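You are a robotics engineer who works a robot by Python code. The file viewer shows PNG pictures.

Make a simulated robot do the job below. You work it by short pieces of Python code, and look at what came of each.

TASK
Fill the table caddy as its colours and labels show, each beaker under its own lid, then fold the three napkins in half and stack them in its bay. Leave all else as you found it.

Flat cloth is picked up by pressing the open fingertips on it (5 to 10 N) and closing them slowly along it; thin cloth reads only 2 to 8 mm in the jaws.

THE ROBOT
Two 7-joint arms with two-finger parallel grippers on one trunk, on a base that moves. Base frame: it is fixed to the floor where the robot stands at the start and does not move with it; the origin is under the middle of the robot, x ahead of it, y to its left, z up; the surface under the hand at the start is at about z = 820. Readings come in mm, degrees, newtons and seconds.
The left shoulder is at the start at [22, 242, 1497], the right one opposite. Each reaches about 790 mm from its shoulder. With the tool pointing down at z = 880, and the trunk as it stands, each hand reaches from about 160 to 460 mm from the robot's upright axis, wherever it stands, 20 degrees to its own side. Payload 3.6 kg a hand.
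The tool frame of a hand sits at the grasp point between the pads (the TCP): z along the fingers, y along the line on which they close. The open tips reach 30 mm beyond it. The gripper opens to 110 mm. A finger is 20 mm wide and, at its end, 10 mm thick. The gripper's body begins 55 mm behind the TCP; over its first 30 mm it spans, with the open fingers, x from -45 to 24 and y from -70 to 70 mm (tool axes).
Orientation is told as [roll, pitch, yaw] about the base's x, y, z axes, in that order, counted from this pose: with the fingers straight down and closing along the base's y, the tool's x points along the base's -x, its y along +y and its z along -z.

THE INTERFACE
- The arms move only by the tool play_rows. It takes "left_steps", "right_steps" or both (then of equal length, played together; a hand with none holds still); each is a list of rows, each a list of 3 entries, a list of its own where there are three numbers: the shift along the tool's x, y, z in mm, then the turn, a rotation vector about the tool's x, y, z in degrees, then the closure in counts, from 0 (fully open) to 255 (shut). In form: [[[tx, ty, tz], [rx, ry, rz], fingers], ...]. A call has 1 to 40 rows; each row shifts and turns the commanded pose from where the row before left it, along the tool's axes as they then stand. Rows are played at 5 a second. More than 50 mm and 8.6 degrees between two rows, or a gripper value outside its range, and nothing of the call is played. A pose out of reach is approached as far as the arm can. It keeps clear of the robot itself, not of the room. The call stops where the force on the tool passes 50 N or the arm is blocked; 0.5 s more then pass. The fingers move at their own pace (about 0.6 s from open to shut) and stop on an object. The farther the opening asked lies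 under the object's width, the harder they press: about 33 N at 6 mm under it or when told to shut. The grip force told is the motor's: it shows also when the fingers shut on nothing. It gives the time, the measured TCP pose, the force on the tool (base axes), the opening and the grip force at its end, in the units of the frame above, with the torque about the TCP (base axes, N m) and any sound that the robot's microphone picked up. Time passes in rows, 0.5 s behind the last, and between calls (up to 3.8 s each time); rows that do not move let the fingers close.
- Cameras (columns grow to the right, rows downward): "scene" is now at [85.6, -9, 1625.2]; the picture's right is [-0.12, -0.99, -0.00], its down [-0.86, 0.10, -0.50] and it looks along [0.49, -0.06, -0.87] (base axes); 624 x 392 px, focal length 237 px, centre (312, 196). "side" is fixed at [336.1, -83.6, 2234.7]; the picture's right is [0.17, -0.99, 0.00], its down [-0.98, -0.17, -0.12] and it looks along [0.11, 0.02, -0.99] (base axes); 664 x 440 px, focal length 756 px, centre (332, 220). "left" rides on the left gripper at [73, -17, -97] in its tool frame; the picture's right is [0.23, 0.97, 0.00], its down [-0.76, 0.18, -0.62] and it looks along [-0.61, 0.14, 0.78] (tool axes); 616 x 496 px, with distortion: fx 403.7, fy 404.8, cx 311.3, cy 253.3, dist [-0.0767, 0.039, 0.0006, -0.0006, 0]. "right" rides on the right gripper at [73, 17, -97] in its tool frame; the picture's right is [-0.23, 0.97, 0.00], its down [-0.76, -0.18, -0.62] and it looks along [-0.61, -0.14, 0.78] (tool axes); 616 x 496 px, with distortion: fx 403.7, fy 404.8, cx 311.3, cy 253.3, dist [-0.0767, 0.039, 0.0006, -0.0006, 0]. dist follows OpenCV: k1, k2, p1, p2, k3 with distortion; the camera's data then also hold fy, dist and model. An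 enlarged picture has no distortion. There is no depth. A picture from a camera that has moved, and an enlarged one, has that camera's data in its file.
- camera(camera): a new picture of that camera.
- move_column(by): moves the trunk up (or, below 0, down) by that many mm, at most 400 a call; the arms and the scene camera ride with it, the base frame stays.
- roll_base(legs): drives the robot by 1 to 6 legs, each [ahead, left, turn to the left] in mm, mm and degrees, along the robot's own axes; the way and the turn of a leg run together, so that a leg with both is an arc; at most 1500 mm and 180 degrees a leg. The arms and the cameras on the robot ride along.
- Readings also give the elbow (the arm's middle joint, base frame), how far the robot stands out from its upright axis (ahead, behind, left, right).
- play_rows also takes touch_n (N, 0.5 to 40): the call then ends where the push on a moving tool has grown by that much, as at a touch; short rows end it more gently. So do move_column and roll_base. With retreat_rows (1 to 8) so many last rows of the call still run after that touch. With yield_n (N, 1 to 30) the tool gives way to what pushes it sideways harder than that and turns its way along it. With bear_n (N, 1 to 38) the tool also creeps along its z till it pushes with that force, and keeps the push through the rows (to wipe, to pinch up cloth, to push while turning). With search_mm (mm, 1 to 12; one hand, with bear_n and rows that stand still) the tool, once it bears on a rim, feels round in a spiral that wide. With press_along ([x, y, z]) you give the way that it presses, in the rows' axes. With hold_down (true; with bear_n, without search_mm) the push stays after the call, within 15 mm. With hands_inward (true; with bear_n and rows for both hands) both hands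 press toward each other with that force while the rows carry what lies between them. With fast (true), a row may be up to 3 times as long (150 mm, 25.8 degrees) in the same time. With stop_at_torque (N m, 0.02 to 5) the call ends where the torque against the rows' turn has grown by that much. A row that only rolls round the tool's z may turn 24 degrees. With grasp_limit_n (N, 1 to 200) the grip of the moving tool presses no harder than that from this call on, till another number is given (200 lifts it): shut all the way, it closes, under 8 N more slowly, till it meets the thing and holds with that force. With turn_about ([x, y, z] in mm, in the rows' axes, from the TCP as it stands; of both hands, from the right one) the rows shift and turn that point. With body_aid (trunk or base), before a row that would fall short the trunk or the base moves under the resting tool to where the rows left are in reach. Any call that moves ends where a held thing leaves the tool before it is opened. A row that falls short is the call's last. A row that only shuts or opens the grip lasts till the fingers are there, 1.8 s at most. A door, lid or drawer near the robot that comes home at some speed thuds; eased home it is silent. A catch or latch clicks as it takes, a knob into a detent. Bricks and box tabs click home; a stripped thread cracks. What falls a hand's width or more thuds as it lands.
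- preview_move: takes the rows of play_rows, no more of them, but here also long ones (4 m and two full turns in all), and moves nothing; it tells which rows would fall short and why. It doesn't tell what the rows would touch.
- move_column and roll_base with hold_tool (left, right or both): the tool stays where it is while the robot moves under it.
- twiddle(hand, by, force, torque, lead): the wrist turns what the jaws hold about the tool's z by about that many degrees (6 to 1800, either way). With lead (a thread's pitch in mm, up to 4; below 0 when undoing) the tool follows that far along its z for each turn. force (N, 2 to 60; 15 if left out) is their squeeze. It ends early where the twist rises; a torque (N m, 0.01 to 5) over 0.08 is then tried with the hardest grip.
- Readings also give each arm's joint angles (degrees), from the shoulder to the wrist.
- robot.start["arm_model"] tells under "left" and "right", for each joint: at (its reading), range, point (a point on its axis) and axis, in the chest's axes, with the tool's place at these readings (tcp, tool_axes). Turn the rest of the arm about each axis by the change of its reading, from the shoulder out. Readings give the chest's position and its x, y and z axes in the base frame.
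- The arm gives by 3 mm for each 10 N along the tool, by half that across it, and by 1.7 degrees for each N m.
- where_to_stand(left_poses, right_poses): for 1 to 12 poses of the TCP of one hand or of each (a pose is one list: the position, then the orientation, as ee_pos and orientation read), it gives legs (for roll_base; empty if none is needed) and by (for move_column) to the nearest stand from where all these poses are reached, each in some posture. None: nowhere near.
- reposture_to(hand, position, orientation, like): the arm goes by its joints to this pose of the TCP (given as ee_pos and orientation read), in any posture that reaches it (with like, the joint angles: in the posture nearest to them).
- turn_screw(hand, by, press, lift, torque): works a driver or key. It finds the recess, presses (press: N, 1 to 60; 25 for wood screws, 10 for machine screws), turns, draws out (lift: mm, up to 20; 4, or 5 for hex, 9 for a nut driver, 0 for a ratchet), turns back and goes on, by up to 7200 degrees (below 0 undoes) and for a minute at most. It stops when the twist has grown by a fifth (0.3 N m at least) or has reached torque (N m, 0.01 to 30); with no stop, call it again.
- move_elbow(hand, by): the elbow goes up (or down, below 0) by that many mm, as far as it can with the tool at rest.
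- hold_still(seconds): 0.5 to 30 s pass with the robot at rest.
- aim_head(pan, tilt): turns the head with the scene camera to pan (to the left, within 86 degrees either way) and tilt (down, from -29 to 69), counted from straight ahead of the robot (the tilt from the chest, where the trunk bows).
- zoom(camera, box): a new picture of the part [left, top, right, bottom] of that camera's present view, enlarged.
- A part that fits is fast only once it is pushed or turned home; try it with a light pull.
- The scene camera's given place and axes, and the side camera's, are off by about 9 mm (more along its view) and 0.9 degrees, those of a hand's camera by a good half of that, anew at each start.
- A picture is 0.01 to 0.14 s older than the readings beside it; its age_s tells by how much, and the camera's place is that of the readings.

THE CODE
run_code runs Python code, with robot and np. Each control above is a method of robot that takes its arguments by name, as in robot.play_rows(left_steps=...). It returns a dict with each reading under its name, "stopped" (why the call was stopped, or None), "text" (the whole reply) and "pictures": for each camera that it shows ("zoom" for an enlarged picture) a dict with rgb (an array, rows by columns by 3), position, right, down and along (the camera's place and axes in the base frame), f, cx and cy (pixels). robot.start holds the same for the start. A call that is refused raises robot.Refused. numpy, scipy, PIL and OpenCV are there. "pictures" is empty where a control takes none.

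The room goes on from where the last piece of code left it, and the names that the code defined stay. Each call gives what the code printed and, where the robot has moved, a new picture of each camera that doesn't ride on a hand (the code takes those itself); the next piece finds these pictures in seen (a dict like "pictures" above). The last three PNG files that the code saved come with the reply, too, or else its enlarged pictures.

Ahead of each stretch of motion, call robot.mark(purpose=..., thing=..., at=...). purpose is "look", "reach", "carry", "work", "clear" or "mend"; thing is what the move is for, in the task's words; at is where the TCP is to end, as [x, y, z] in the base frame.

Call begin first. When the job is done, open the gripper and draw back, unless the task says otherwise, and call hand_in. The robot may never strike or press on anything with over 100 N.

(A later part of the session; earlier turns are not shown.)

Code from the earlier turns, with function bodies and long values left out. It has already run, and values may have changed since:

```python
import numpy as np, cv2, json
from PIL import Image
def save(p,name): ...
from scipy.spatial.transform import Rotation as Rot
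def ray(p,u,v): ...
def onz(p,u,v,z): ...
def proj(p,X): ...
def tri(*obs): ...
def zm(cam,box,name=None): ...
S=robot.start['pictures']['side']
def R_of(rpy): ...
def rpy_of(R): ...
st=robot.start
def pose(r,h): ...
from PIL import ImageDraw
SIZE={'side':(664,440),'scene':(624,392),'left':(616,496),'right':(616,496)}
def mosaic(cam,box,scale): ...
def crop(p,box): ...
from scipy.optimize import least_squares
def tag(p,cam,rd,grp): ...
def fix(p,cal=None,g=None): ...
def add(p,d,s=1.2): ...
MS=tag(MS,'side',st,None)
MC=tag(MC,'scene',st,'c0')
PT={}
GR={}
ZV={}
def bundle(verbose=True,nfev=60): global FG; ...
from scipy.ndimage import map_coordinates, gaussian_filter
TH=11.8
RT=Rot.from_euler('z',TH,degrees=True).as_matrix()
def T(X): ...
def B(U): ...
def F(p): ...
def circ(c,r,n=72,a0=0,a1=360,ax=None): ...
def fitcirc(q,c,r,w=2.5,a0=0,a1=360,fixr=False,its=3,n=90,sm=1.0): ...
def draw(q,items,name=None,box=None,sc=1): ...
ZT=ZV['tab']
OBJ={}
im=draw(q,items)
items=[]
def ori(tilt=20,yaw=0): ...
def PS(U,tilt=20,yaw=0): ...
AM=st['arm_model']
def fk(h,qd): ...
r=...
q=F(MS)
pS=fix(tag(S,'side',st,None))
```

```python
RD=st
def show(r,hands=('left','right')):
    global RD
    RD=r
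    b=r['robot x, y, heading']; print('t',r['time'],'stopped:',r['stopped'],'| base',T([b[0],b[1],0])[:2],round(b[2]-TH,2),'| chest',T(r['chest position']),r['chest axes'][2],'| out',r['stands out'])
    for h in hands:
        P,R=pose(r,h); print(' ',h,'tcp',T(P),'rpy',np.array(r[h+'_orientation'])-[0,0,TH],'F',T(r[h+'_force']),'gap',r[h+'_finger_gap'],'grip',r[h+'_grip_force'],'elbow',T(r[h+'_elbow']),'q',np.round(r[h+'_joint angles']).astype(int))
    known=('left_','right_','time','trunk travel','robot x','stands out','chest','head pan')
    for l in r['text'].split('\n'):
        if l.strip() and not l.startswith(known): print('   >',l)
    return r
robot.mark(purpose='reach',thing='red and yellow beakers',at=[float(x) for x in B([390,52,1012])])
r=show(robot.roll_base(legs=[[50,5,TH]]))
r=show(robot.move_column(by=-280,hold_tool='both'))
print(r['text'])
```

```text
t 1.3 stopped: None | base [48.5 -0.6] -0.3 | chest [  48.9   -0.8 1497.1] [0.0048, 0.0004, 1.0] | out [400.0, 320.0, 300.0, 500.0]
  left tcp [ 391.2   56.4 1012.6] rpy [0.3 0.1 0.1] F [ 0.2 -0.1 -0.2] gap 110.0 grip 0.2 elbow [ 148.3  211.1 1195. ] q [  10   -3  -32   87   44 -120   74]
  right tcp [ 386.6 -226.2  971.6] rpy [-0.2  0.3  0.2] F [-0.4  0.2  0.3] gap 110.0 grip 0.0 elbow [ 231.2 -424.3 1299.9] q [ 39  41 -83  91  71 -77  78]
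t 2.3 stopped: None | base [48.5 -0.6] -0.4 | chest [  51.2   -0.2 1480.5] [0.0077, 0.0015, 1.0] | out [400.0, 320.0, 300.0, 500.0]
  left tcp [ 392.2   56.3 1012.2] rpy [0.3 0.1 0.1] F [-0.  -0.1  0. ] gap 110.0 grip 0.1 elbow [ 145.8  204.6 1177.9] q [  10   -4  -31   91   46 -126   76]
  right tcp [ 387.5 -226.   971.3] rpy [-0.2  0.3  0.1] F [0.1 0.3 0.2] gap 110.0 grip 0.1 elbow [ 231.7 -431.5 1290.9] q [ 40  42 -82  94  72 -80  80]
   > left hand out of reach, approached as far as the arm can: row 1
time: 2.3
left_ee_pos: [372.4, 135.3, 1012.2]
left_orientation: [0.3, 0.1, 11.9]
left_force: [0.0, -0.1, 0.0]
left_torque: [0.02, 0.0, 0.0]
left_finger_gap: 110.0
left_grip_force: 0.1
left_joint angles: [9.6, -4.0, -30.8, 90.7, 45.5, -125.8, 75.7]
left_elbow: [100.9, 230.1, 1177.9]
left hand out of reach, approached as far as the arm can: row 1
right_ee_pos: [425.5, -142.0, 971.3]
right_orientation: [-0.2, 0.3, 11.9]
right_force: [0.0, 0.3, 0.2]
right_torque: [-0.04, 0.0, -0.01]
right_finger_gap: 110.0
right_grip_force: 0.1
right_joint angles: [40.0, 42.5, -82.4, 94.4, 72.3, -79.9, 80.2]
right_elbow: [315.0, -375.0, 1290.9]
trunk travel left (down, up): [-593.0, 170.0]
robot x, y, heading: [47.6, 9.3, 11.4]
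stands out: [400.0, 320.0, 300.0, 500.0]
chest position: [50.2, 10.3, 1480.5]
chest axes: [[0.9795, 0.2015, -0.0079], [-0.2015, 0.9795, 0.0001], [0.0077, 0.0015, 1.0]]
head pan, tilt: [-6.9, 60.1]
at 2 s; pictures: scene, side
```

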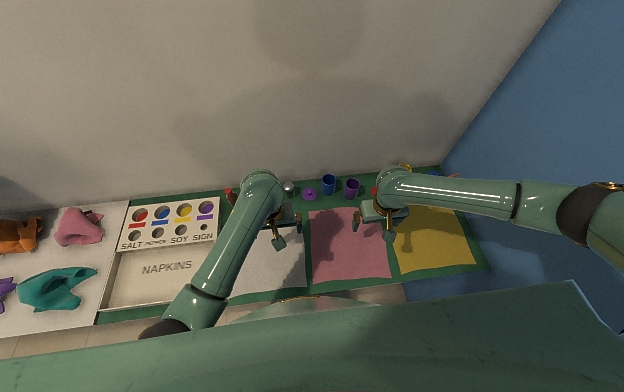

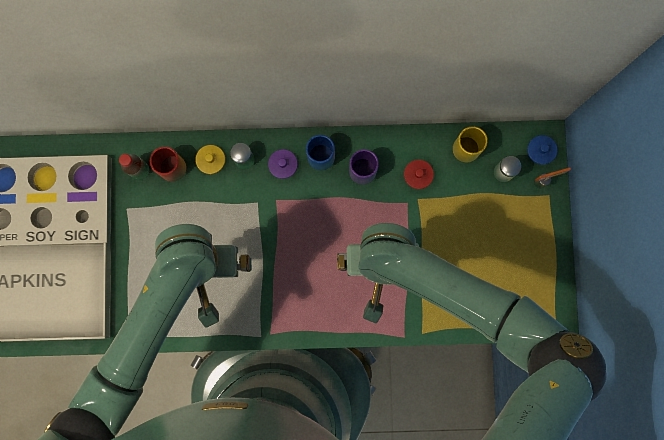

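```python
from scipy.spatial.transform import Slerp
GRIP={'left':0,'right':0}
def cnt(gap): return int(round(np.clip(255*(1-gap/110),0,255)))
def curve(P0,R0,wps,blend=30):
    """dense path through way points (base frame) with rounded corners"""
    Ps=[np.array(P0,float)]+[np.array(w[0],float) for w in wps]; Rs=[R0]+[w[1] for w in wps]
    L=[max(np.linalg.norm(Ps[i+1]-Ps[i]),np.degrees(Rot.from_matrix(Rs[i].T@Rs[i+1]).magnitude())*5.8,1e-3) for i in range(len(wps))]
    k=np.concatenate([[0],np.cumsum(L)]); n=max(int(k[-1]),8)+1; s=np.linspace(0,k[-1],n)
    X=np.stack([np.interp(s,k,np.array(Ps)[:,j]) for j in range(3)],1)
    for i in range(1,len(wps)):
        b=min(wps[i-1][2] if len(wps[i-1])>2 else blend,L[i-1]/2,L[i]/2)
        if b<=0.5: continue
        a=Ps[i]+(Ps[i-1]-Ps[i])*b/L[i-1]; c=Ps[i]+(Ps[i+1]-Ps[i])*b/L[i]
        m=np.abs(s-k[i])<b; t=((s[m]-k[i]+b)/(2*b))[:,None]; X[m]=(1-t)**2*a+2*t*(1-t)*Ps[i]+t*t*c
    return s,X,Slerp(k,Rot.from_matrix(Rs))
def ease(n):
    w=np.ones(n)
    if n>=3: w[0]=.6; w[-1]=.45
    if n>=6: w[0]=.45; w[1]=.85; w[-2]=.7; w[-1]=.35
    return np.concatenate([[0],np.cumsum(w)])/w.sum()
def mkrows(plans,step=40,gaps=None,gwin=(0,.7),nmin=1,start=None,flat=False):
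    cs={h:curve(*((start or {}).get(h) or pose(RD,h)),w) for h,w in plans.items()}
    Lm=max(c[0][-1] for c in cs.values()); n=nmin
    ez=(lambda n:np.linspace(0,1,n+1)) if flat else ease
    while np.diff(ez(n)).max()*Lm>step: n+=1
    f=ez(n); out={}; poses={}
    for h,(s,X,sl) in cs.items():
        ss=np.clip(f*s[-1],0,s[-1]); Pp=np.stack([np.interp(ss,s,X[:,j]) for j in range(3)],1); Rr=sl(ss).as_matrix(); rows=[]
        g0=GRIP[h]; g1=cnt(gaps[h]) if gaps and h in gaps else g0
        for i in range(n):
            a=np.clip(((i+1)/n-gwin[0])/max(gwin[1]-gwin[0],1e-6),0,1)
            rows.append([[float(x) for x in Rr[i].T@(Pp[i+1]-Pp[i])],[float(x) for x in np.degrees(Rot.from_matrix(Rr[i].T@Rr[i+1]).as_rotvec())],int(round(g0+(g1-g0)*a))])
        out[h+'_steps']=rows; poses[h]=(Pp,Rr)
    return out,poses
def play(rows,quiet=False,**kw):
    r=robot.play_rows(**rows,**kw)
    for k,v in rows.items(): GRIP[k[:-6]]=v[-1][2]
    global RD
    RD=r
    if not quiet: show(r,[k[:-6] for k in rows])
    return r
def go(plans,step=40,gaps=None,gwin=(0,.7),check=True,nmin=1,flat=False,**kw):
    rows,_=mkrows(plans,step,gaps,gwin,nmin,flat=flat)
    if check:
        t=robot.preview_move(**rows)['text']
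        if 'short' in t and 'no row' not in t.lower(): print('PREVIEW:',t); raise RuntimeError('preview')
    return play(rows,**kw)
def W(U,tilt=20,yaw=0,b=30): return (B(U),ori(tilt,yaw),b)
def chest(rd): return np.array(rd['chest position']),np.array(rd['chest axes']).T
def ik(h,q,P,R,ch,it=60):
    q=np.array(q,float); c,A=ch; Pc=A.T@(P-c); Rc=A.T@R; lim=np.array(AM[h]['range'])
    def err(q):
        p,r,_=fk(h,q); return np.concatenate([(Pc-p)/1000,Rot.from_matrix(Rc@r.T).as_rotvec()*.3])
    for _ in range(it):
        e=err(q)
        if np.linalg.norm(e)<2e-4: break
        J=np.stack([(e-err(q+.01*d))/np.radians(.01) for d in np.eye(7)],1)
        dq=np.degrees(J.T@np.linalg.solve(J@J.T+1e-4*np.eye(6),e)); dq*=min(1,8/np.abs(dq).max())
        q=np.clip(q+dq,lim[:,0],lim[:,1])
    return q,np.linalg.norm(err(q))*1000,T(A@fk(h,q)[2][3]+c)
def sim(h,seq,q=None):
    """seq: (P,R,chest shift in table axes)"""
    q=RD[h+'_joint angles'] if q is None else q; c,A=chest(RD)
    for P,R,d in seq:
        q,e,el=ik(h,q,P,R,(c+B(d),A)); print(h,T(P),d,np.round(q).astype(int),'err %.1f'%e,'elbow',el)
    return q
for h,mid,end in (('left',[480,130,1010],[591,158,890]),('right',[480,-330,1000],[612,-407,890])):
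    sim(h,[(*pose(RD,h),[0,0,0]),(B(mid),ori(20),[0,0,0]),(B(mid),ori(20),[0,0,-100]),(B(mid),ori(20),[0,0,-200]),(B(end),ori(20),[0,0,-200])])
rows,_=mkrows({'left':[W([500,130,1000])],'right':[W([490,-330,1000])]}); print(robot.preview_move(**rows)['text'])
```

```text
left [ 392.2   56.3 1012.2] [0, 0, 0] [  10   -4  -31   91   45 -126   76] err 0.0 elbow [ 146.   205.1 1178.4]
left [ 480.  130. 1010.] [0, 0, 0] [ 15  11 -35  90  35 -95  64] err 0.0 elbow [ 171.5  286.4 1187. ]
left [ 480.  130. 1010.] [0, 0, -100] [  16    7  -27  106   46 -122   70] err 0.0 elbow [ 179.8  265.  1087.5]
left [ 480.  130. 1010.] [0, 0, -200] [  20   -9  -15  115   59 -158   79] err 0.0 elbow [ 200.8  183.1 1001.2]
left [591. 158. 890.] [0, 0, -200] [  34    9  -29   76   45 -101   57] err 0.1 elbow [ 262.7  273.4 1034.3]
right [ 387.5 -226.   971.3] [0, 0, 0] [ 40  42 -82  94  72 -80  80] err 0.0 elbow [ 231.6 -431.5 1290.4]
right [ 480. -330. 1000.] [0, 0, 0] [ 40  53 -76  90  57 -57  66] err 0.0 elbow [ 209.  -473.8 1322.1]
right [ 480. -330. 1000.] [0, 0, -100] [ 47  62 -74 106  68 -71  70] err 0.1 elbow [ 201.3 -503.4 1268.5]
right [ 480. -330. 1000.] [0, 0, -200] [ 57  67 -70 115  84 -86  74] err 0.0 elbow [ 197.8 -518.9 1208.8]
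right [ 612. -407.  890.] [0, 0, -200] [ 56  45 -68  61  83 -65  33] err 0.0 elbow [ 272.5 -443.9 1152.5]
every row is in reach
at 2 s; pictures: scene, side
```

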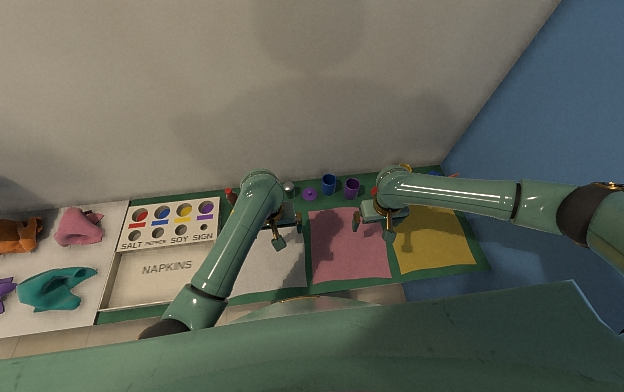

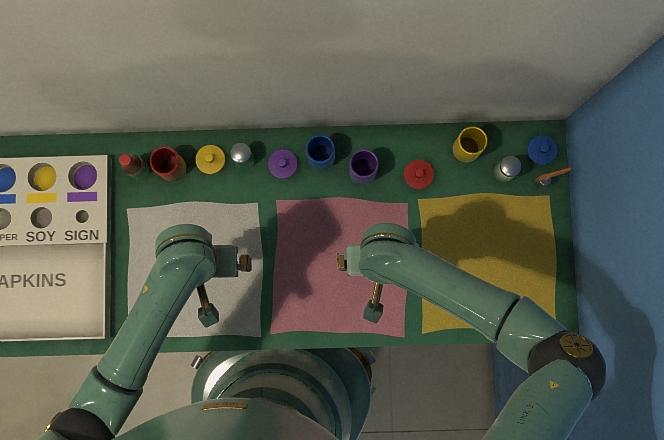

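```python
def swivel(h,q):
    p=fk(h,q)[2]; s,e,w=p[1],p[3],p[5]; a=(w-s)/np.linalg.norm(w-s)
    dn=np.array([0,0,-1.]); dn=dn-a*(a@dn); dn/=np.linalg.norm(dn); out=np.cross(a,dn)*(1 if h=='left' else -1)
    return np.degrees(np.arctan2((e-s)@out,(e-s)@dn))
def iks(h,P,R,ch,phi,q0=None):
    c,A=ch; Pc=A.T@(P-c); Rc=A.T@R; lim=np.array(AM[h]['range'])
    def err(q):
        p,r,_=fk(h,q); return np.concatenate([(Pc-p),Rot.from_matrix(Rc@r.T).as_rotvec()*300,[(swivel(h,q)-phi)*.3]])
    s=least_squares(err,np.clip(RD[h+'_joint angles'] if q0 is None else q0,lim[:,0]+.1,lim[:,1]-.1),bounds=(lim[:,0],lim[:,1]))
    return s.x,np.linalg.norm(s.fun[:6]),T(A@fk(h,s.x)[2][3]+c)
print('swivel now',[swivel(h,RD[h+'_joint angles']) for h in('left','right')])
def CH(v0,z=1280,u0=50): return (B([u0+2,v0,z]),RT)
for phi in (10,25,40,55):
    print('phi',phi)
    for U,v0,t,y in [([612,-407,890],0,25,0),([560,-300,1000],0,25,0),([500,-200,1000],0,25,0),([604,-549,862],-50,30,-35),([499,551,900],480,25,0),([499,551,980],480,25,0),([576,398,890],350,25,0),([280,-110,850],0,0,0)]:
        q,e,el=iks('right',B(U),ori(t,y),CH(v0),phi); print('  ',U,v0,np.round(q).astype(int),'%.1f'%e,el)
```

```text
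swivel now [np.float64(1.8639359220475398), np.float64(82.25396672596611)]
phi 10
   [612, -407, 890] 0 [ 32  16   8  66  42 -90  12] 0.0 [ 252.8 -332.3 1041.2]
   [560, -300, 1000] 0 [  26   11    1  101   58 -129   48] 0.0 [ 234.  -302.1 1019.2]
   [500, -200, 1000] 0 [  19    6  -12  116   59 -141   69] 0.0 [ 200.5 -267.9  995.8]
   [604, -549, 862] -50 [ 33  18  11  55  21 -74  38] 0.0 [ 255.2 -395.  1048.3]
   [499, 551, 900] 480 [  27  -15  -45   75   25 -106   80] 0.0 [ 225.8  340.  1027. ]
   [499, 551, 980] 480 [  31  -17  -43   84   36 -126   88] 0.0 [ 242.  350. 1042.]
   [576, 398, 890] 350 [ 37 -18 -36  56  20 -91  67] 0.0 [ 268.4  218.8 1062.7]
   [280, -110, 850] 0 [  -5   13  -38  122   62 -141   97] 0.0 [  67.9 -294.5  971.4]
phi 25
   [612, -407, 890] 0 [ 31  24  -4  66  51 -86  19] 0.0 [ 245.3 -366.2 1051.1]
   [560, -300, 1000] 0 [  27   22  -10  101   65 -123   56] 0.0 [ 230.7 -355.2 1035.3]
   [500, -200, 1000] 0 [  23   18  -22  116   67 -136   79] 0.0 [ 213.  -326.2 1013.7]
   [604, -549, 862] -50 [ 32  25  -2  55  30 -73  46] 0.0 [ 247.4 -422.4 1056.2]
   [499, 551, 900] 480 [  34  -10  -55   75   36 -107   90] 0.0 [ 256.2  313.9 1038.4]
   [499, 551, 980] 480 [  39  -11  -52   84   49 -126   98] 0.0 [ 274.6  319.3 1055.6]
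   [576, 398, 890] 350 [ 42 -13 -48  56  32 -91  75] 0.0 [ 287.3  197.3 1071. ]
   [280, -110, 850] 0 [   4   22  -49  122   69 -135  106] 0.0 [ 112.1 -339.3  985.3]
phi 40
   [612, -407, 890] 0 [ 33  32 -18  66  58 -81  25] 0.0 [ 242.5 -397.6 1068.9]
   [560, -300, 1000] 0 [  31   33  -21  101   71 -114   62] 0.0 [ 231.5 -402.7 1064.2]
   [500, -200, 1000] 0 [  29   29  -33  116   72 -128   86] 0.0 [ 229.  -377.2 1045.7]
   [604, -549, 862] -50 [ 33  32 -16  55  38 -71  53] 0.0 [ 243.9 -448.  1070.4]
   [499, 551, 900] 480 [  42   -5  -67   75   47 -105   99] 0.0 [ 286.4  293.9 1058.9]
   [499, 551, 980] 480 [  47   -6  -63   84   60 -123  107] 0.0 [ 306.   294.4 1079.9]
   [576, 398, 890] 350 [ 48  -9 -60  56  42 -89  82] 0.0 [ 306.7  180.1 1085.7]
   [280, -110, 850] 0 [  16   29  -62  122   73 -126  113] 0.0 [ 161.6 -372.4 1010.1]
phi 55
   [612, -407, 890] 0 [ 37  39 -33  66  65 -74  29] 0.0 [ 244.4 -424.2 1093.2]
   [560, -300, 1000] 0 [  37   43  -35  101   75 -104   66] 0.0 [ 236.5 -441.3 1103.9]
   [500, -200, 1000] 0 [  38   38  -47  116   75 -117   91] 0.0 [ 247.5 -417.4 1089.6]
   [604, -549, 862] -50 [ 37  38 -31  55  46 -67  60] 0.0 [ 244.8 -470.3 1089.8]
   [499, 551, 900] 480 [  50   -3  -78   75   56 -101  106] 0.0 [ 314.5  281.4 1086.9]
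   [499, 551, 980] 480 [  56   -2  -74   84   68 -117  113] 0.0 [ 333.9  277.1 1113.2]
   [576, 398, 890] 350 [ 54  -6 -73  56  52 -86  87] 0.0 [ 325.1  168.3 1105.9]
   [280, -110, 850] 0 [  30   34  -77  122   74 -115  118] 0.0 [ 212.9 -391.5 1044.1]
at 2 s; pictures: none, as the robot has not moved
```

```python
robot.mark(purpose='reach',thing='red and yellow beakers',at=[float(x) for x in B([555,158,968])])
for h in('right','left'):
    q,e,el=iks(h,*pose(RD,h),chest(RD),38); by=el[2]-RD[h+'_elbow'][2]; print(h,by,el)
    show(robot.move_elbow(hand=h,by=float(by)),[h])
TILT=25
def back(U,d,tilt=TILT,yaw=0): return np.array(U,float)-d*T(ori(tilt,yaw)[:,2])
gR=np.array([591.3,157.8,891]); gY=np.array([612,-406,891.])
r=go({'left':[W(back(gR,95),TILT)],'right':[W(back(gY,95),TILT)]},gaps={'left':80,'right':80})
print('swivel',[swivel(h,RD[h+'_joint angles']) for h in('left','right')])
```

```text
right -92.50091962511488 [ 135.7 -361.3 1198.4]
t 3.8 stopped: None | base [48.5 -0.6] -0.4 | chest [  51.5   -0.2 1480.1] [0.0079, 0.0015, 1.0] | out [400.0, 320.0, 300.0, 450.0]
  right tcp [ 387.5 -226.5  970.8] rpy [-0.1  0.5  0. ] F [-0.1  0.   0.1] gap 110.0 grip 0.0 elbow [ 140.3 -369.5 1203. ] q [  10   27  -35   94   61 -106   66]
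left 32.20319233799273 [ 223.3  289.7 1210.1]
t 4.9 stopped: None | base [48.5 -0.6] -0.4 | chest [  51.7    0.  1480.6] [0.0081, 0.0018, 1.0] | out [400.0, 320.0, 360.0, 450.0]
  left tcp [ 392.8   56.4 1011.8] rpy [0.5 0.  0.2] F [0.1 0.1 0.3] gap 110.0 grip 0.0 elbow [ 216.7  284.8 1207.1] q [  25   12  -57   90   66 -116   94]
t 7.2 stopped: None | base [48.5 -0.6] -0.4 | chest [  51.2   -0.3 1480.6] [0.0078, 0.0015, 1.0] | out [550.0, 320.0, 400.0, 470.0]
  left tcp [550.8 157.6 976.8] rpy [ -0.4 -24.9   0.2] F [-0.  -0.1  0.1] gap 80.9 grip 0.1 elbow [ 247.1  322.3 1234.1] q [ 33  19 -56  70  39 -69  66]
  right tcp [ 571.6 -405.3  977.4] rpy [  0.  -25.1   0.1] F [-0.1 -0.2  0.5] gap 80.9 grip 0.1 elbow [ 219.1 -393.1 1250. ] q [ 28  31 -28  55  55 -57  17]
   > left joints allow a turn about the tool's z of: [280.0, -140.0]
   > right joints allow a turn about the tool's z of: [250.0, -200.0]
swivel [np.float64(50.71422783968861), np.float64(50.45311518495781)]
at 7 s; pictures: scene, side
```

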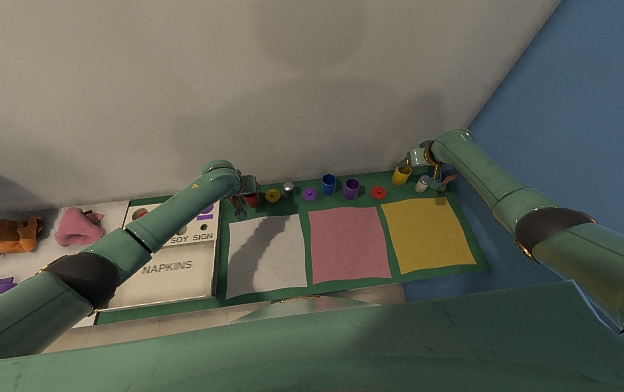

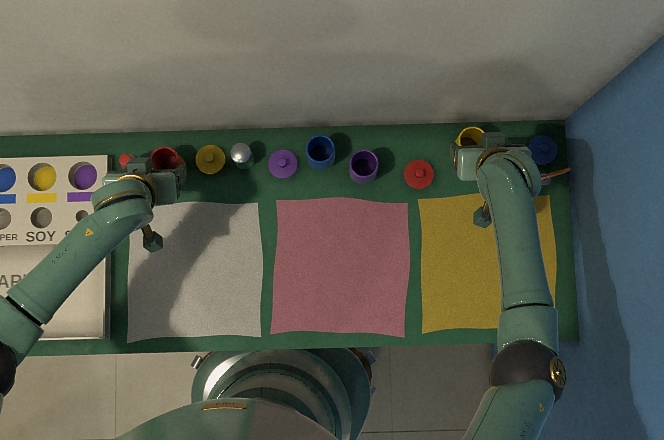

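```python
r=show(robot.move_column(by=-205,hold_tool='both'))
print('swivel',[swivel(h,RD[h+'_joint angles']) for h in('left','right')])
NG=[0]
def snap(cam,grp=None):
    p=robot.camera(camera=cam)['pictures'][cam]; return tag(p,cam,RD,grp)
def look(cam,X,rad,grp=None):
    """enlarged picture round a point (base frame) that shows rad mm to each side"""
    p=fix(snap(cam)); u,v=proj(p,X); W_,H_=SIZE[cam]
    hh=max(p['f']*rad/((np.array(X)-p['position'])@p['along']),H_/12); hw=hh*W_/H_
    hh=min(hh,H_/2); hw=min(hw,W_/2); u=np.clip(u,hw,W_-hw); v=np.clip(v,hh,H_-hh)
    z=robot.zoom(camera=cam,box=[float(u-hw),float(v-hh),float(u+hw),float(v+hh)])['pictures']['zoom']
    return tag(z,cam,RD,grp)
pl=snap('left'); pr=snap('right')
Image.fromarray(np.hstack([pl['rgb'],pr['rgb']])).save('a1.png')
ims=[]
for h,g in(('left',gR),('right',gY)):
    z=look(h,B(g+[0,0,-25]),60); q=fix(z)
    ims.append(np.array(draw(q,[circ(B([g[0],g[1],ZV['rim']]),26.1,40)[0],circ(B([g[0],g[1],ZT]),26.1,40)[0]])))
Image.fromarray(np.hstack(ims)).save('a2.png')
```

```text
t 10.8 stopped: None | base [48.5 -0.6] -0.4 | chest [  77.7   -0.4 1275.8] [0.0784, 0.016, 0.9968] | out [550.0, 320.0, 440.0, 550.0]
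  left tcp [551.  157.4 977.2] rpy [ -0.3 -24.9   0.2] F [0.  0.1 0.1] gap 80.9 grip 0.1 elbow [ 290.3  367.4 1062.9] q [  43   28  -46  108   68 -118   89]
  right tcp [ 571.7 -406.2  978.2] rpy [  0.  -25.2  -0.1] F [-0.3 -0.3  0.4] gap 80.9 grip 0.1 elbow [ 213.2 -471.4 1097. ] q [ 31  49 -20  96  76 -96  47]
swivel [np.float64(48.46199859062992), np.float64(53.444901991125384)]
at 11 s; pictures: scene, side, a1.png, a2.png
```

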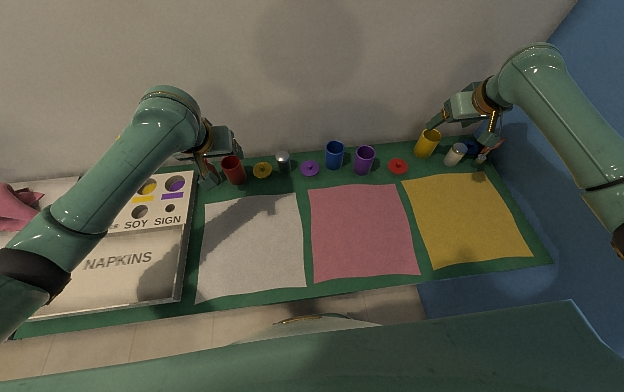

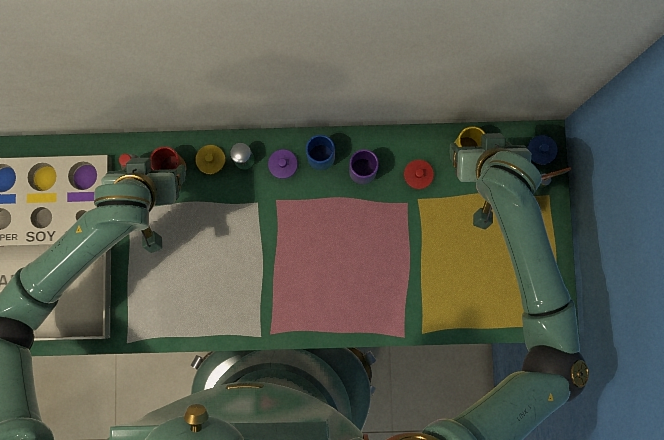

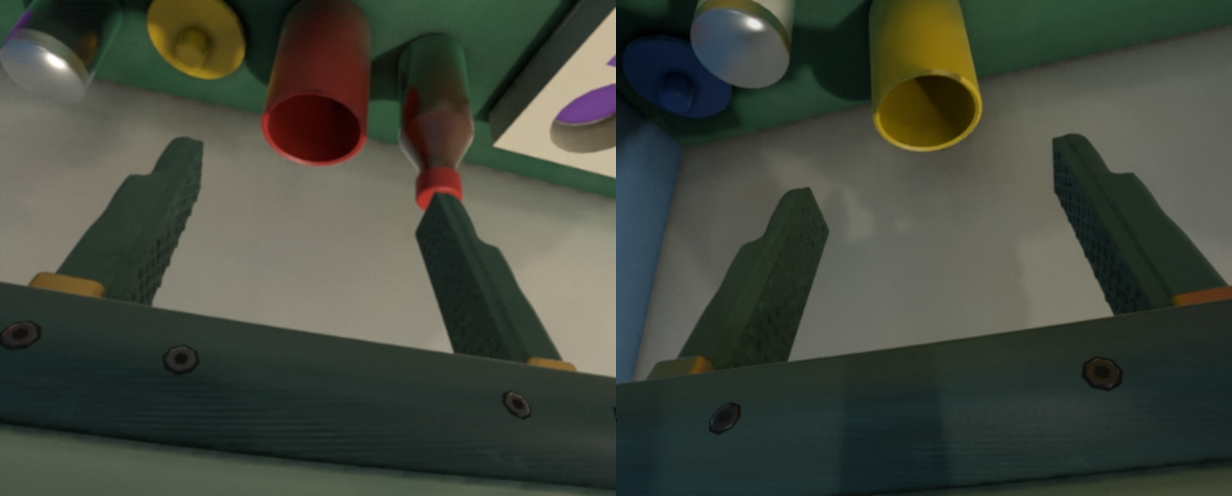

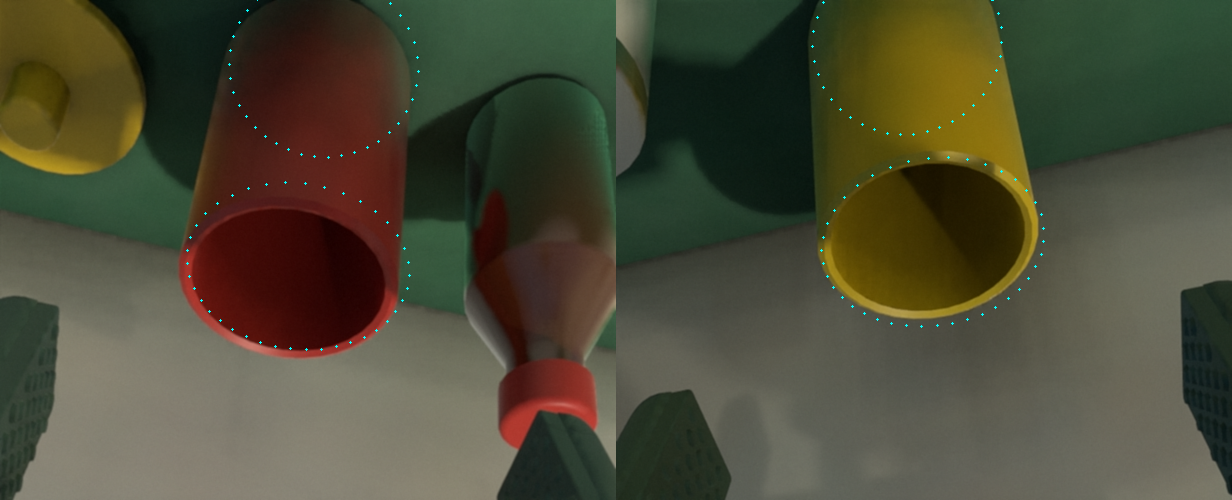

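```python
from scipy.optimize import minimize
def basis(a):
    a=a/np.linalg.norm(a); e1=RT[:,0]-a*(a@RT[:,0]); e1/=np.linalg.norm(e1); return e1,np.cross(a,e1),a
def ring(c,a,r,cam,part='all',n=60):
    e1,e2,a=basis(a); t=np.linspace(0,2*np.pi,n,endpoint=False)[:,None]
    e=np.cos(t)*e1+np.sin(t)*e2; X=c+r*e; Tn=-np.sin(t)*e1+np.cos(t)*e2
    if part!='all':
        d=cam-c; d=d-a*(a@d); ph=np.arctan2(d@e2,d@e1); half=np.arccos(min(r/np.linalg.norm(d),1))
        if part=='near': t=ph+np.linspace(-half,half,n//2)[:,None]
        elif part=='far': t=ph+np.linspace(half,2*np.pi-half,n//2)[:,None]
        else: t=ph+np.radians(np.linspace(part[0],part[1],max(4,int(n*abs(part[1]-part[0])/360))))[:,None]
        X=c+r*(np.cos(t)*e1+np.sin(t)*e2); Tn=-np.sin(t)*e1+np.cos(t)*e2
    return X,Tn
def sil(c,a,r,z0,z1,cam,n=16):
    e1,e2,a=basis(a); d=cam-c; d=d-a*(a@d); ph=np.arctan2(d@e2,d@e1); half=np.arccos(min(r/np.linalg.norm(d),1))
    X=[c+r*(np.cos(t)*e1+np.sin(t)*e2)+z*a for t in(ph-half,ph+half) for z in np.linspace(z0,z1,n)]
    return np.array(X),np.tile(a,(len(X),1))
def build(spec,c,a,cam):
    o=[ring(c+s[1]*a,a,s[2],cam,s[3]) if s[0]=='ring' else sil(c,a,s[1],s[2],s[3],cam) for s in spec]
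    return np.vstack([x[0] for x in o]),np.vstack([x[1] for x in o])
def grads(q,sm):
    img=np.sqrt(q['rgb'].astype(np.float32)+4); img=cv2.GaussianBlur(img,(0,0),sm)
    return np.concatenate([cv2.Sobel(img,cv2.CV_32F,1,0),cv2.Sobel(img,cv2.CV_32F,0,1)],2)*sm/8
def score(G,q,X,Tn,sat=0.25):
    uv=proj(q,X); t=proj(q,X+.2*Tn)-uv; t/=np.linalg.norm(t,axis=1)[:,None]+1e-9
    x=uv[:,0]-.5; y=uv[:,1]-.5; ok=(x>0)&(y>0)&(x<G.shape[1]-1.01)&(y<G.shape[0]-1.01)
    x=np.clip(x,0,G.shape[1]-1.01); y=np.clip(y,0,G.shape[0]-1.01); i=y.astype(int); j=x.astype(int); fy=(y-i)[:,None]; fx=(x-j)[:,None]
    g=G[i,j]*(1-fx)*(1-fy)+G[i,j+1]*fx*(1-fy)+G[i+1,j]*(1-fx)*fy+G[i+1,j+1]*fx*fy
    m=np.linalg.norm(-g[:,:3]*t[:,1:2]+g[:,3:]*t[:,0:1],axis=1)
    return float(np.mean(np.log1p(m/sat*4)*ok))
UP=np.array([0,0,1.])
def fitm(q,spec,c0,a0=UP,rng=6,tilt=False,sig=4.,fixz=False):
    """place (and lean) of a turned body whose edges are spec; c is its reference point"""
    cam=np.array(q['position']); c0=np.array(c0,float); d=c0-cam; dist=np.linalg.norm(d); d/=dist
    r1=np.cross(d,UP); r1/=np.linalg.norm(r1); r2=np.cross(d,r1); A=np.stack([r1,r2,d],1)
    if fixz: A=np.stack([r1,np.cross(UP,r1),0*UP],1)
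    pxmm=q['f']/dist; X0,T0=build(spec,c0,a0,cam); cand=[]
    G=grads(q,max(1.5,.55*pxmm))
    for z in([0] if fixz else np.linspace(-rng*.7,rng*.7,3)):
        for x in np.arange(-rng,rng+.01,.7):
            for y in np.arange(-rng,rng+.01,.7):
                cand.append((score(G,q,X0+A@[x,y,z],T0),x,y,z))
    cand.sort(reverse=True); G2=grads(q,max(1.2,.25*pxmm)); best=None; seeds=[]
    for cd in cand:
        if all(np.hypot(cd[1]-s[0],cd[2]-s[1])>1.3 for s in seeds): seeds.append(cd[1:])
        if len(seeds)==3: break
    e1,e2,_=basis(a0)
    def mk(x): return c0+A@x[:3],(a0+np.radians(x[3])*e1+np.radians(x[4])*e2 if tilt else a0)
    for s in seeds:
        x=np.array(list(s)+([0,0] if tilt else []),float)
        for GG in(G,G2):
            f=lambda x:-score(GG,q,*build(spec,*mk(x),cam))+.002*(x[2]/sig)**2+(.002*(x[3]**2+x[4]**2)/9 if tilt else 0)
            o=minimize(f,x,method='Nelder-Mead',options=dict(initial_simplex=np.vstack([x,x+np.diag([.5,.5,1.5,1,1][:len(x)])]),xatol=.02,fatol=1e-4,maxfev=500)); x=o.x
        if best is None or o.fun<best[0]: best=(o.fun,x)
    c,a=mk(best[1]); a=a/np.linalg.norm(a)
    return c,a,-best[0],build(spec,c,a,cam)[0]
BEAKER=[('ring',0,26.05,'all'),('ring',0,23.55,'all'),('sil',26.05,-70,-3),('ring',-75,26.05,'near')]
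ims=[]; FIT={}
for h,g in(('left',gR),('right',gY)):
    q=fix(look(h,B(g+[0,0,-25]),60)); c,a,s,X=fitm(q,BEAKER,B([g[0],g[1],ZV['rim']])); print(h,T(c),round(s,2)); FIT[h]=T(c)
    ims.append(np.array(draw(q,[X])))
Image.fromarray(np.hstack(ims)).save('a1.png')
# finger profile in the plane x=+10 of the left tool
q=fix(pl); P,R=pose(RD,'left')
def ontool(q,u,v,x=10):
    o,d=ray(q,u,v); o=R.T@(o-P); d=R.T@d; return o+d*(x-o[0])/d[0]
for uv in [(202,141),(180,138),(166,146),(152,174),(130,176),(118,193),(58,273),(30,276),(104,287)]: print(uv,ontool(q,*uv,9))
save(zm('left',[20,110,270,311]),'a2.png')
```

```text
left [596.  156.6 891.3] 2.32
right [ 613.3 -407.2  887.7] 2.32
(202, 141) [  9.  -42.5  31.5]
(180, 138) [  9.  -49.6  30.4]
(166, 146) [  9.  -52.   22.7]
(152, 174) [  9.  -50.6   4.3]
(130, 176) [  9.  -55.6   1.1]
(118, 193) [  9.  -55.4  -8. ]
(58, 273) [  9.  -55.6 -39. ]
(30, 276) [  9.  -59.9 -41. ]
(104, 287) [  9.  -46.1 -40.6]
at 11 s; pictures: a1.png, a2.png
```

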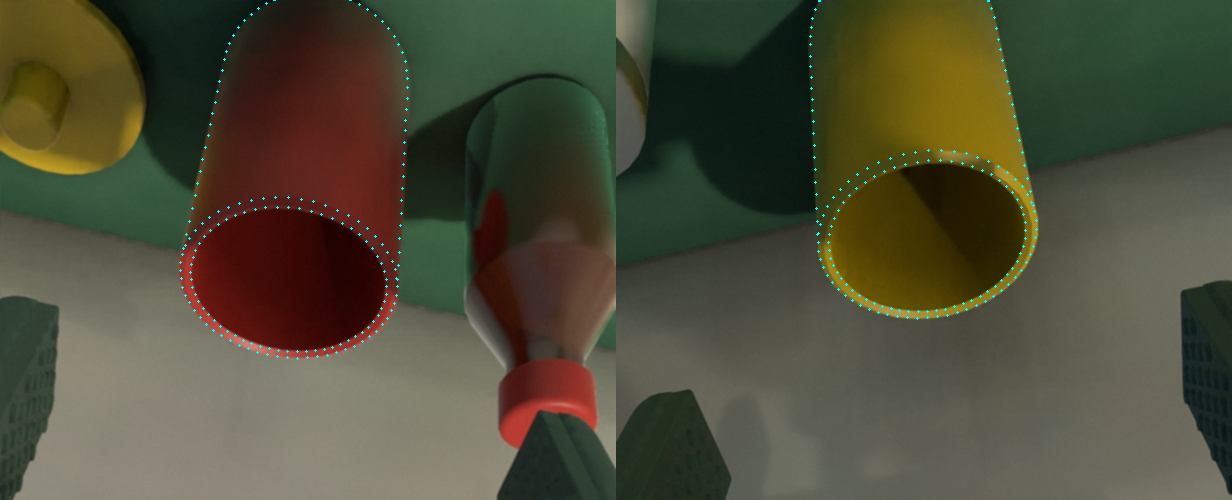

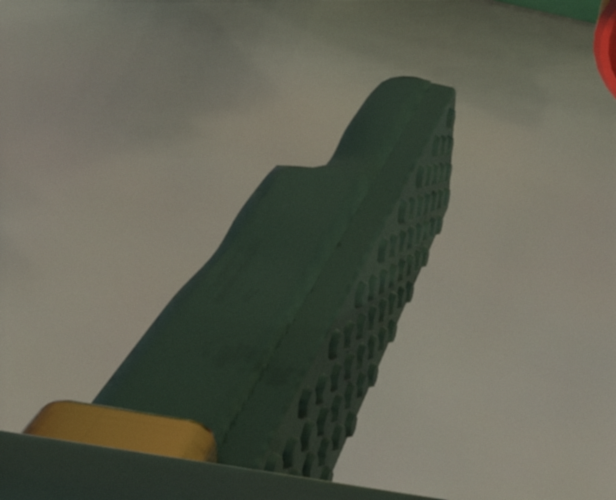

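```python
TILT=20
def gpt(rim): return np.array(rim)+[-4,0,-5]
tL,tR=gpt(FIT['left']),gpt(FIT['right'])
robot.mark(purpose='reach',thing='red and yellow beakers',at=[float(x) for x in B(tL)])
r=go({'left':[W(back(tL,55,TILT),TILT,0,15),W(tL,TILT)],'right':[W(back(tR,55,TILT),TILT,0,15),W(tR,TILT)]},step=22,gaps={'left':62,'right':64},gwin=(0,.35))
ims=[];FIT2={}
for h in('left','right'):
    q=fix(look(h,B(FIT[h]+[0,0,-25]),65)); c,a,s,X=fitm(q,BEAKER,B(FIT[h]),rng=3); P,R=pose(RD,h); print(h,T(c),round(s,2),'in tool',R.T@(c-P)); FIT2[h]=T(c)
    ims.append(np.array(draw(q,[X])))
Image.fromarray(np.hstack(ims)).save('a1.png')
```

```text
t 13.1 stopped: None | base [48.5 -0.6] -0.4 | chest [  77.5   -0.3 1275.8] [0.0782, 0.016, 0.9968] | out [590.0, 320.0, 410.0, 500.0]
  left tcp [591.3 157.1 886.1] rpy [  0.3 -20.   -0.5] F [ 0.  -0.3  0.1] gap 62.1 grip 0.1 elbow [ 298.9  336.  1053.9] q [ 43  22 -49  84  58 -98  72]
  right tcp [ 608.6 -406.6  882. ] rpy [  0.  -20.    0.2] F [-0.4 -0.   0.4] gap 63.9 grip 0.0 elbow [ 254.8 -422.9 1073.9] q [ 37  38 -26  71  66 -85  32]
   > left joints allow a turn about the tool's z of: [260.0, -130.0]
   > right joints allow a turn about the tool's z of: [240.0, -210.0]
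left [594.7 157.  893.6] 2.68 in tool [-5.8 -0.  -5.9]
right [ 612.8 -406.2  889.1] 2.63 in tool [-6.3  0.3 -5.3]
at 13 s; pictures: scene, side, a1.png
```

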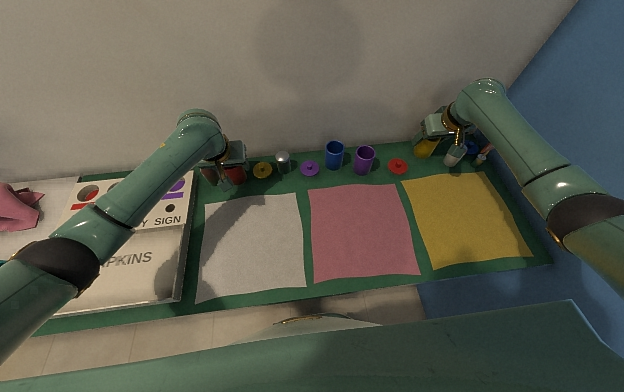

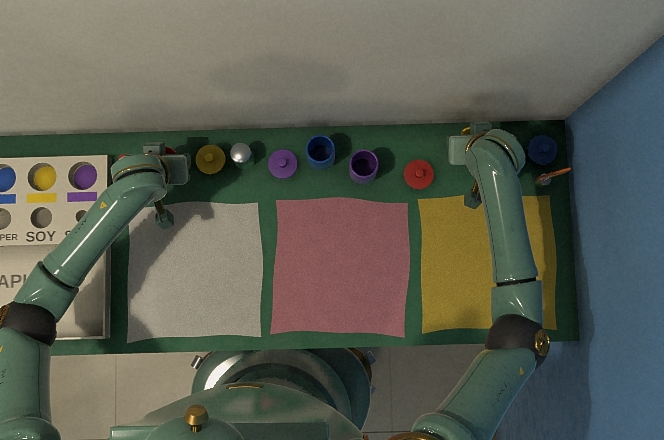

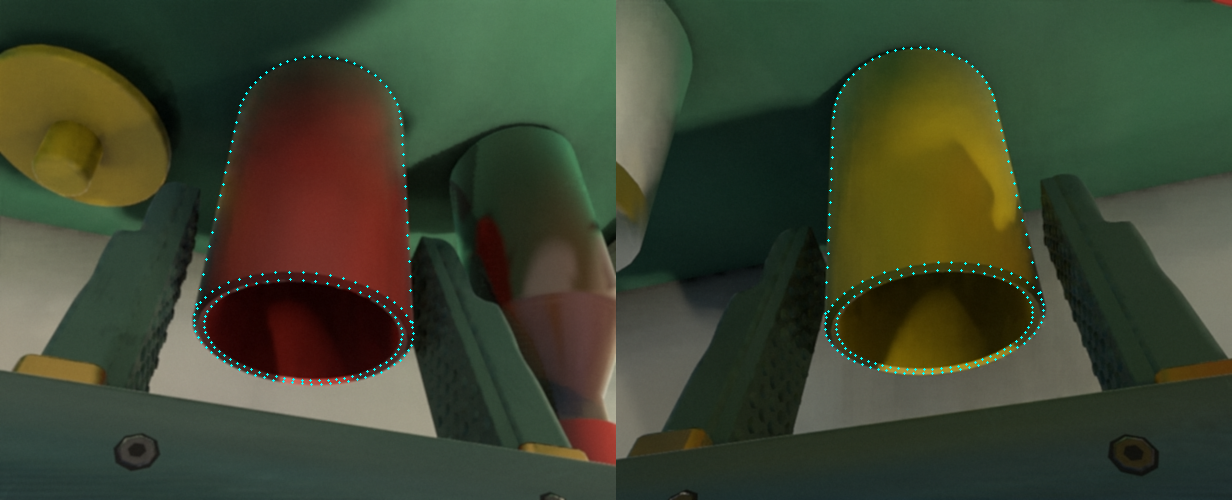

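```python
def grip(hands,gap=0,n=1,**kw):
    return play({h+'_steps':[[[0,0,0],[0,0,0],cnt(gap)]]*n for h in hands},**kw)
def here(h): return T(RD[h+'_ee_pos'])
r=grip(['left','right'],0,grasp_limit_n=20)
assert 45<r['left_finger_gap']<56 and 45<r['right_finger_gap']<56
robot.mark(purpose='carry',thing='red and yellow beakers',at=[float(x) for x in B([572,200,1000])])
L0,R0=here('left'),here('right')
r=go({'left':[W(L0+[-3,0,110],TILT,0,25),W([572,200,1002],TILT)],'right':[W(R0+[-8,0,105],TILT,0,50),W([572,-150,1000],TILT)]},step=40)
ims=[];HELD={}
for h in('left','right'):
    P,R=pose(RD,h); c0=P+R@[-6,0,-5.5]
    q=fix(look(h,c0+[0,0,-25],65)); c,a,s,X=fitm(q,BEAKER,c0,rng=3,tilt=True); print(h,round(s,2),'in tool',R.T@(c-P),'lean',np.degrees(T(a)[:2])); HELD[h]=(R.T@(c-P),R.T@a)
    ims.append(np.array(draw(q,[X])))
Image.fromarray(np.hstack(ims)).save('a1.png')
zm('scene',[0,260,260,392],'a2.png')
```

```text
t 14.3 stopped: None | base [48.5 -0.6] -0.4 | chest [  77.3   -0.2 1275.8] [0.078, 0.0161, 0.9968] | out [590.0, 320.0, 410.0, 500.0]
  left tcp [591.7 157.3 886.4] rpy [  0.3 -19.9  -0.5] F [-0.2 -0.1 -0.1] gap 51.5 grip 18.7 elbow [ 298.7  335.  1053.7] q [ 43  22 -49  84  58 -98  72]
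  right tcp [ 609.2 -406.1  882.2] rpy [  0.  -19.9   0.1] F [-0.6  0.3  1.9] gap 50.3 grip 20.0 elbow [ 255.1 -422.1 1074.1] q [ 37  38 -26  71  66 -85  32]
   > left joints allow a turn about the tool's z of: [260.0, -130.0]
   > right joints allow a turn about the tool's z of: [240.0, -210.0]
t 17.0 stopped: None | base [48.5 -0.6] -0.4 | chest [  77.8   -0.3 1275.3] [0.0786, 0.0162, 0.9968] | out [550.0, 320.0, 460.0, 420.0]
  left tcp [ 572.   200.1 1001.4] rpy [ -0.1 -19.9   0. ] F [ 0.2 -0.  -0.3] gap 51.3 grip 19.1 elbow [ 302.6  383.3 1084.9] q [  47   31  -42  103   80 -122   85]
  right tcp [ 571.3 -150.4  999.1] rpy [  0.  -20.2   0. ] F [-0.8 -0.  -0.2] gap 50.3 grip 19.3 elbow [ 315.4 -343.  1074. ] q [  48   22  -44  100   77 -126   90]
   > left joints allow a turn about the tool's z of: [260.0, -120.0]
   > right joints allow a turn about the tool's z of: [110.0, -260.0]
left 2.78 in tool [-6.3  0.2 -5.7] lean [0.4 0.1]
right 2.82 in tool [-6.   0.4 -5.3] lean [0.3 0.1]
at 17 s; pictures: scene, side, a1.png, a2.png
```

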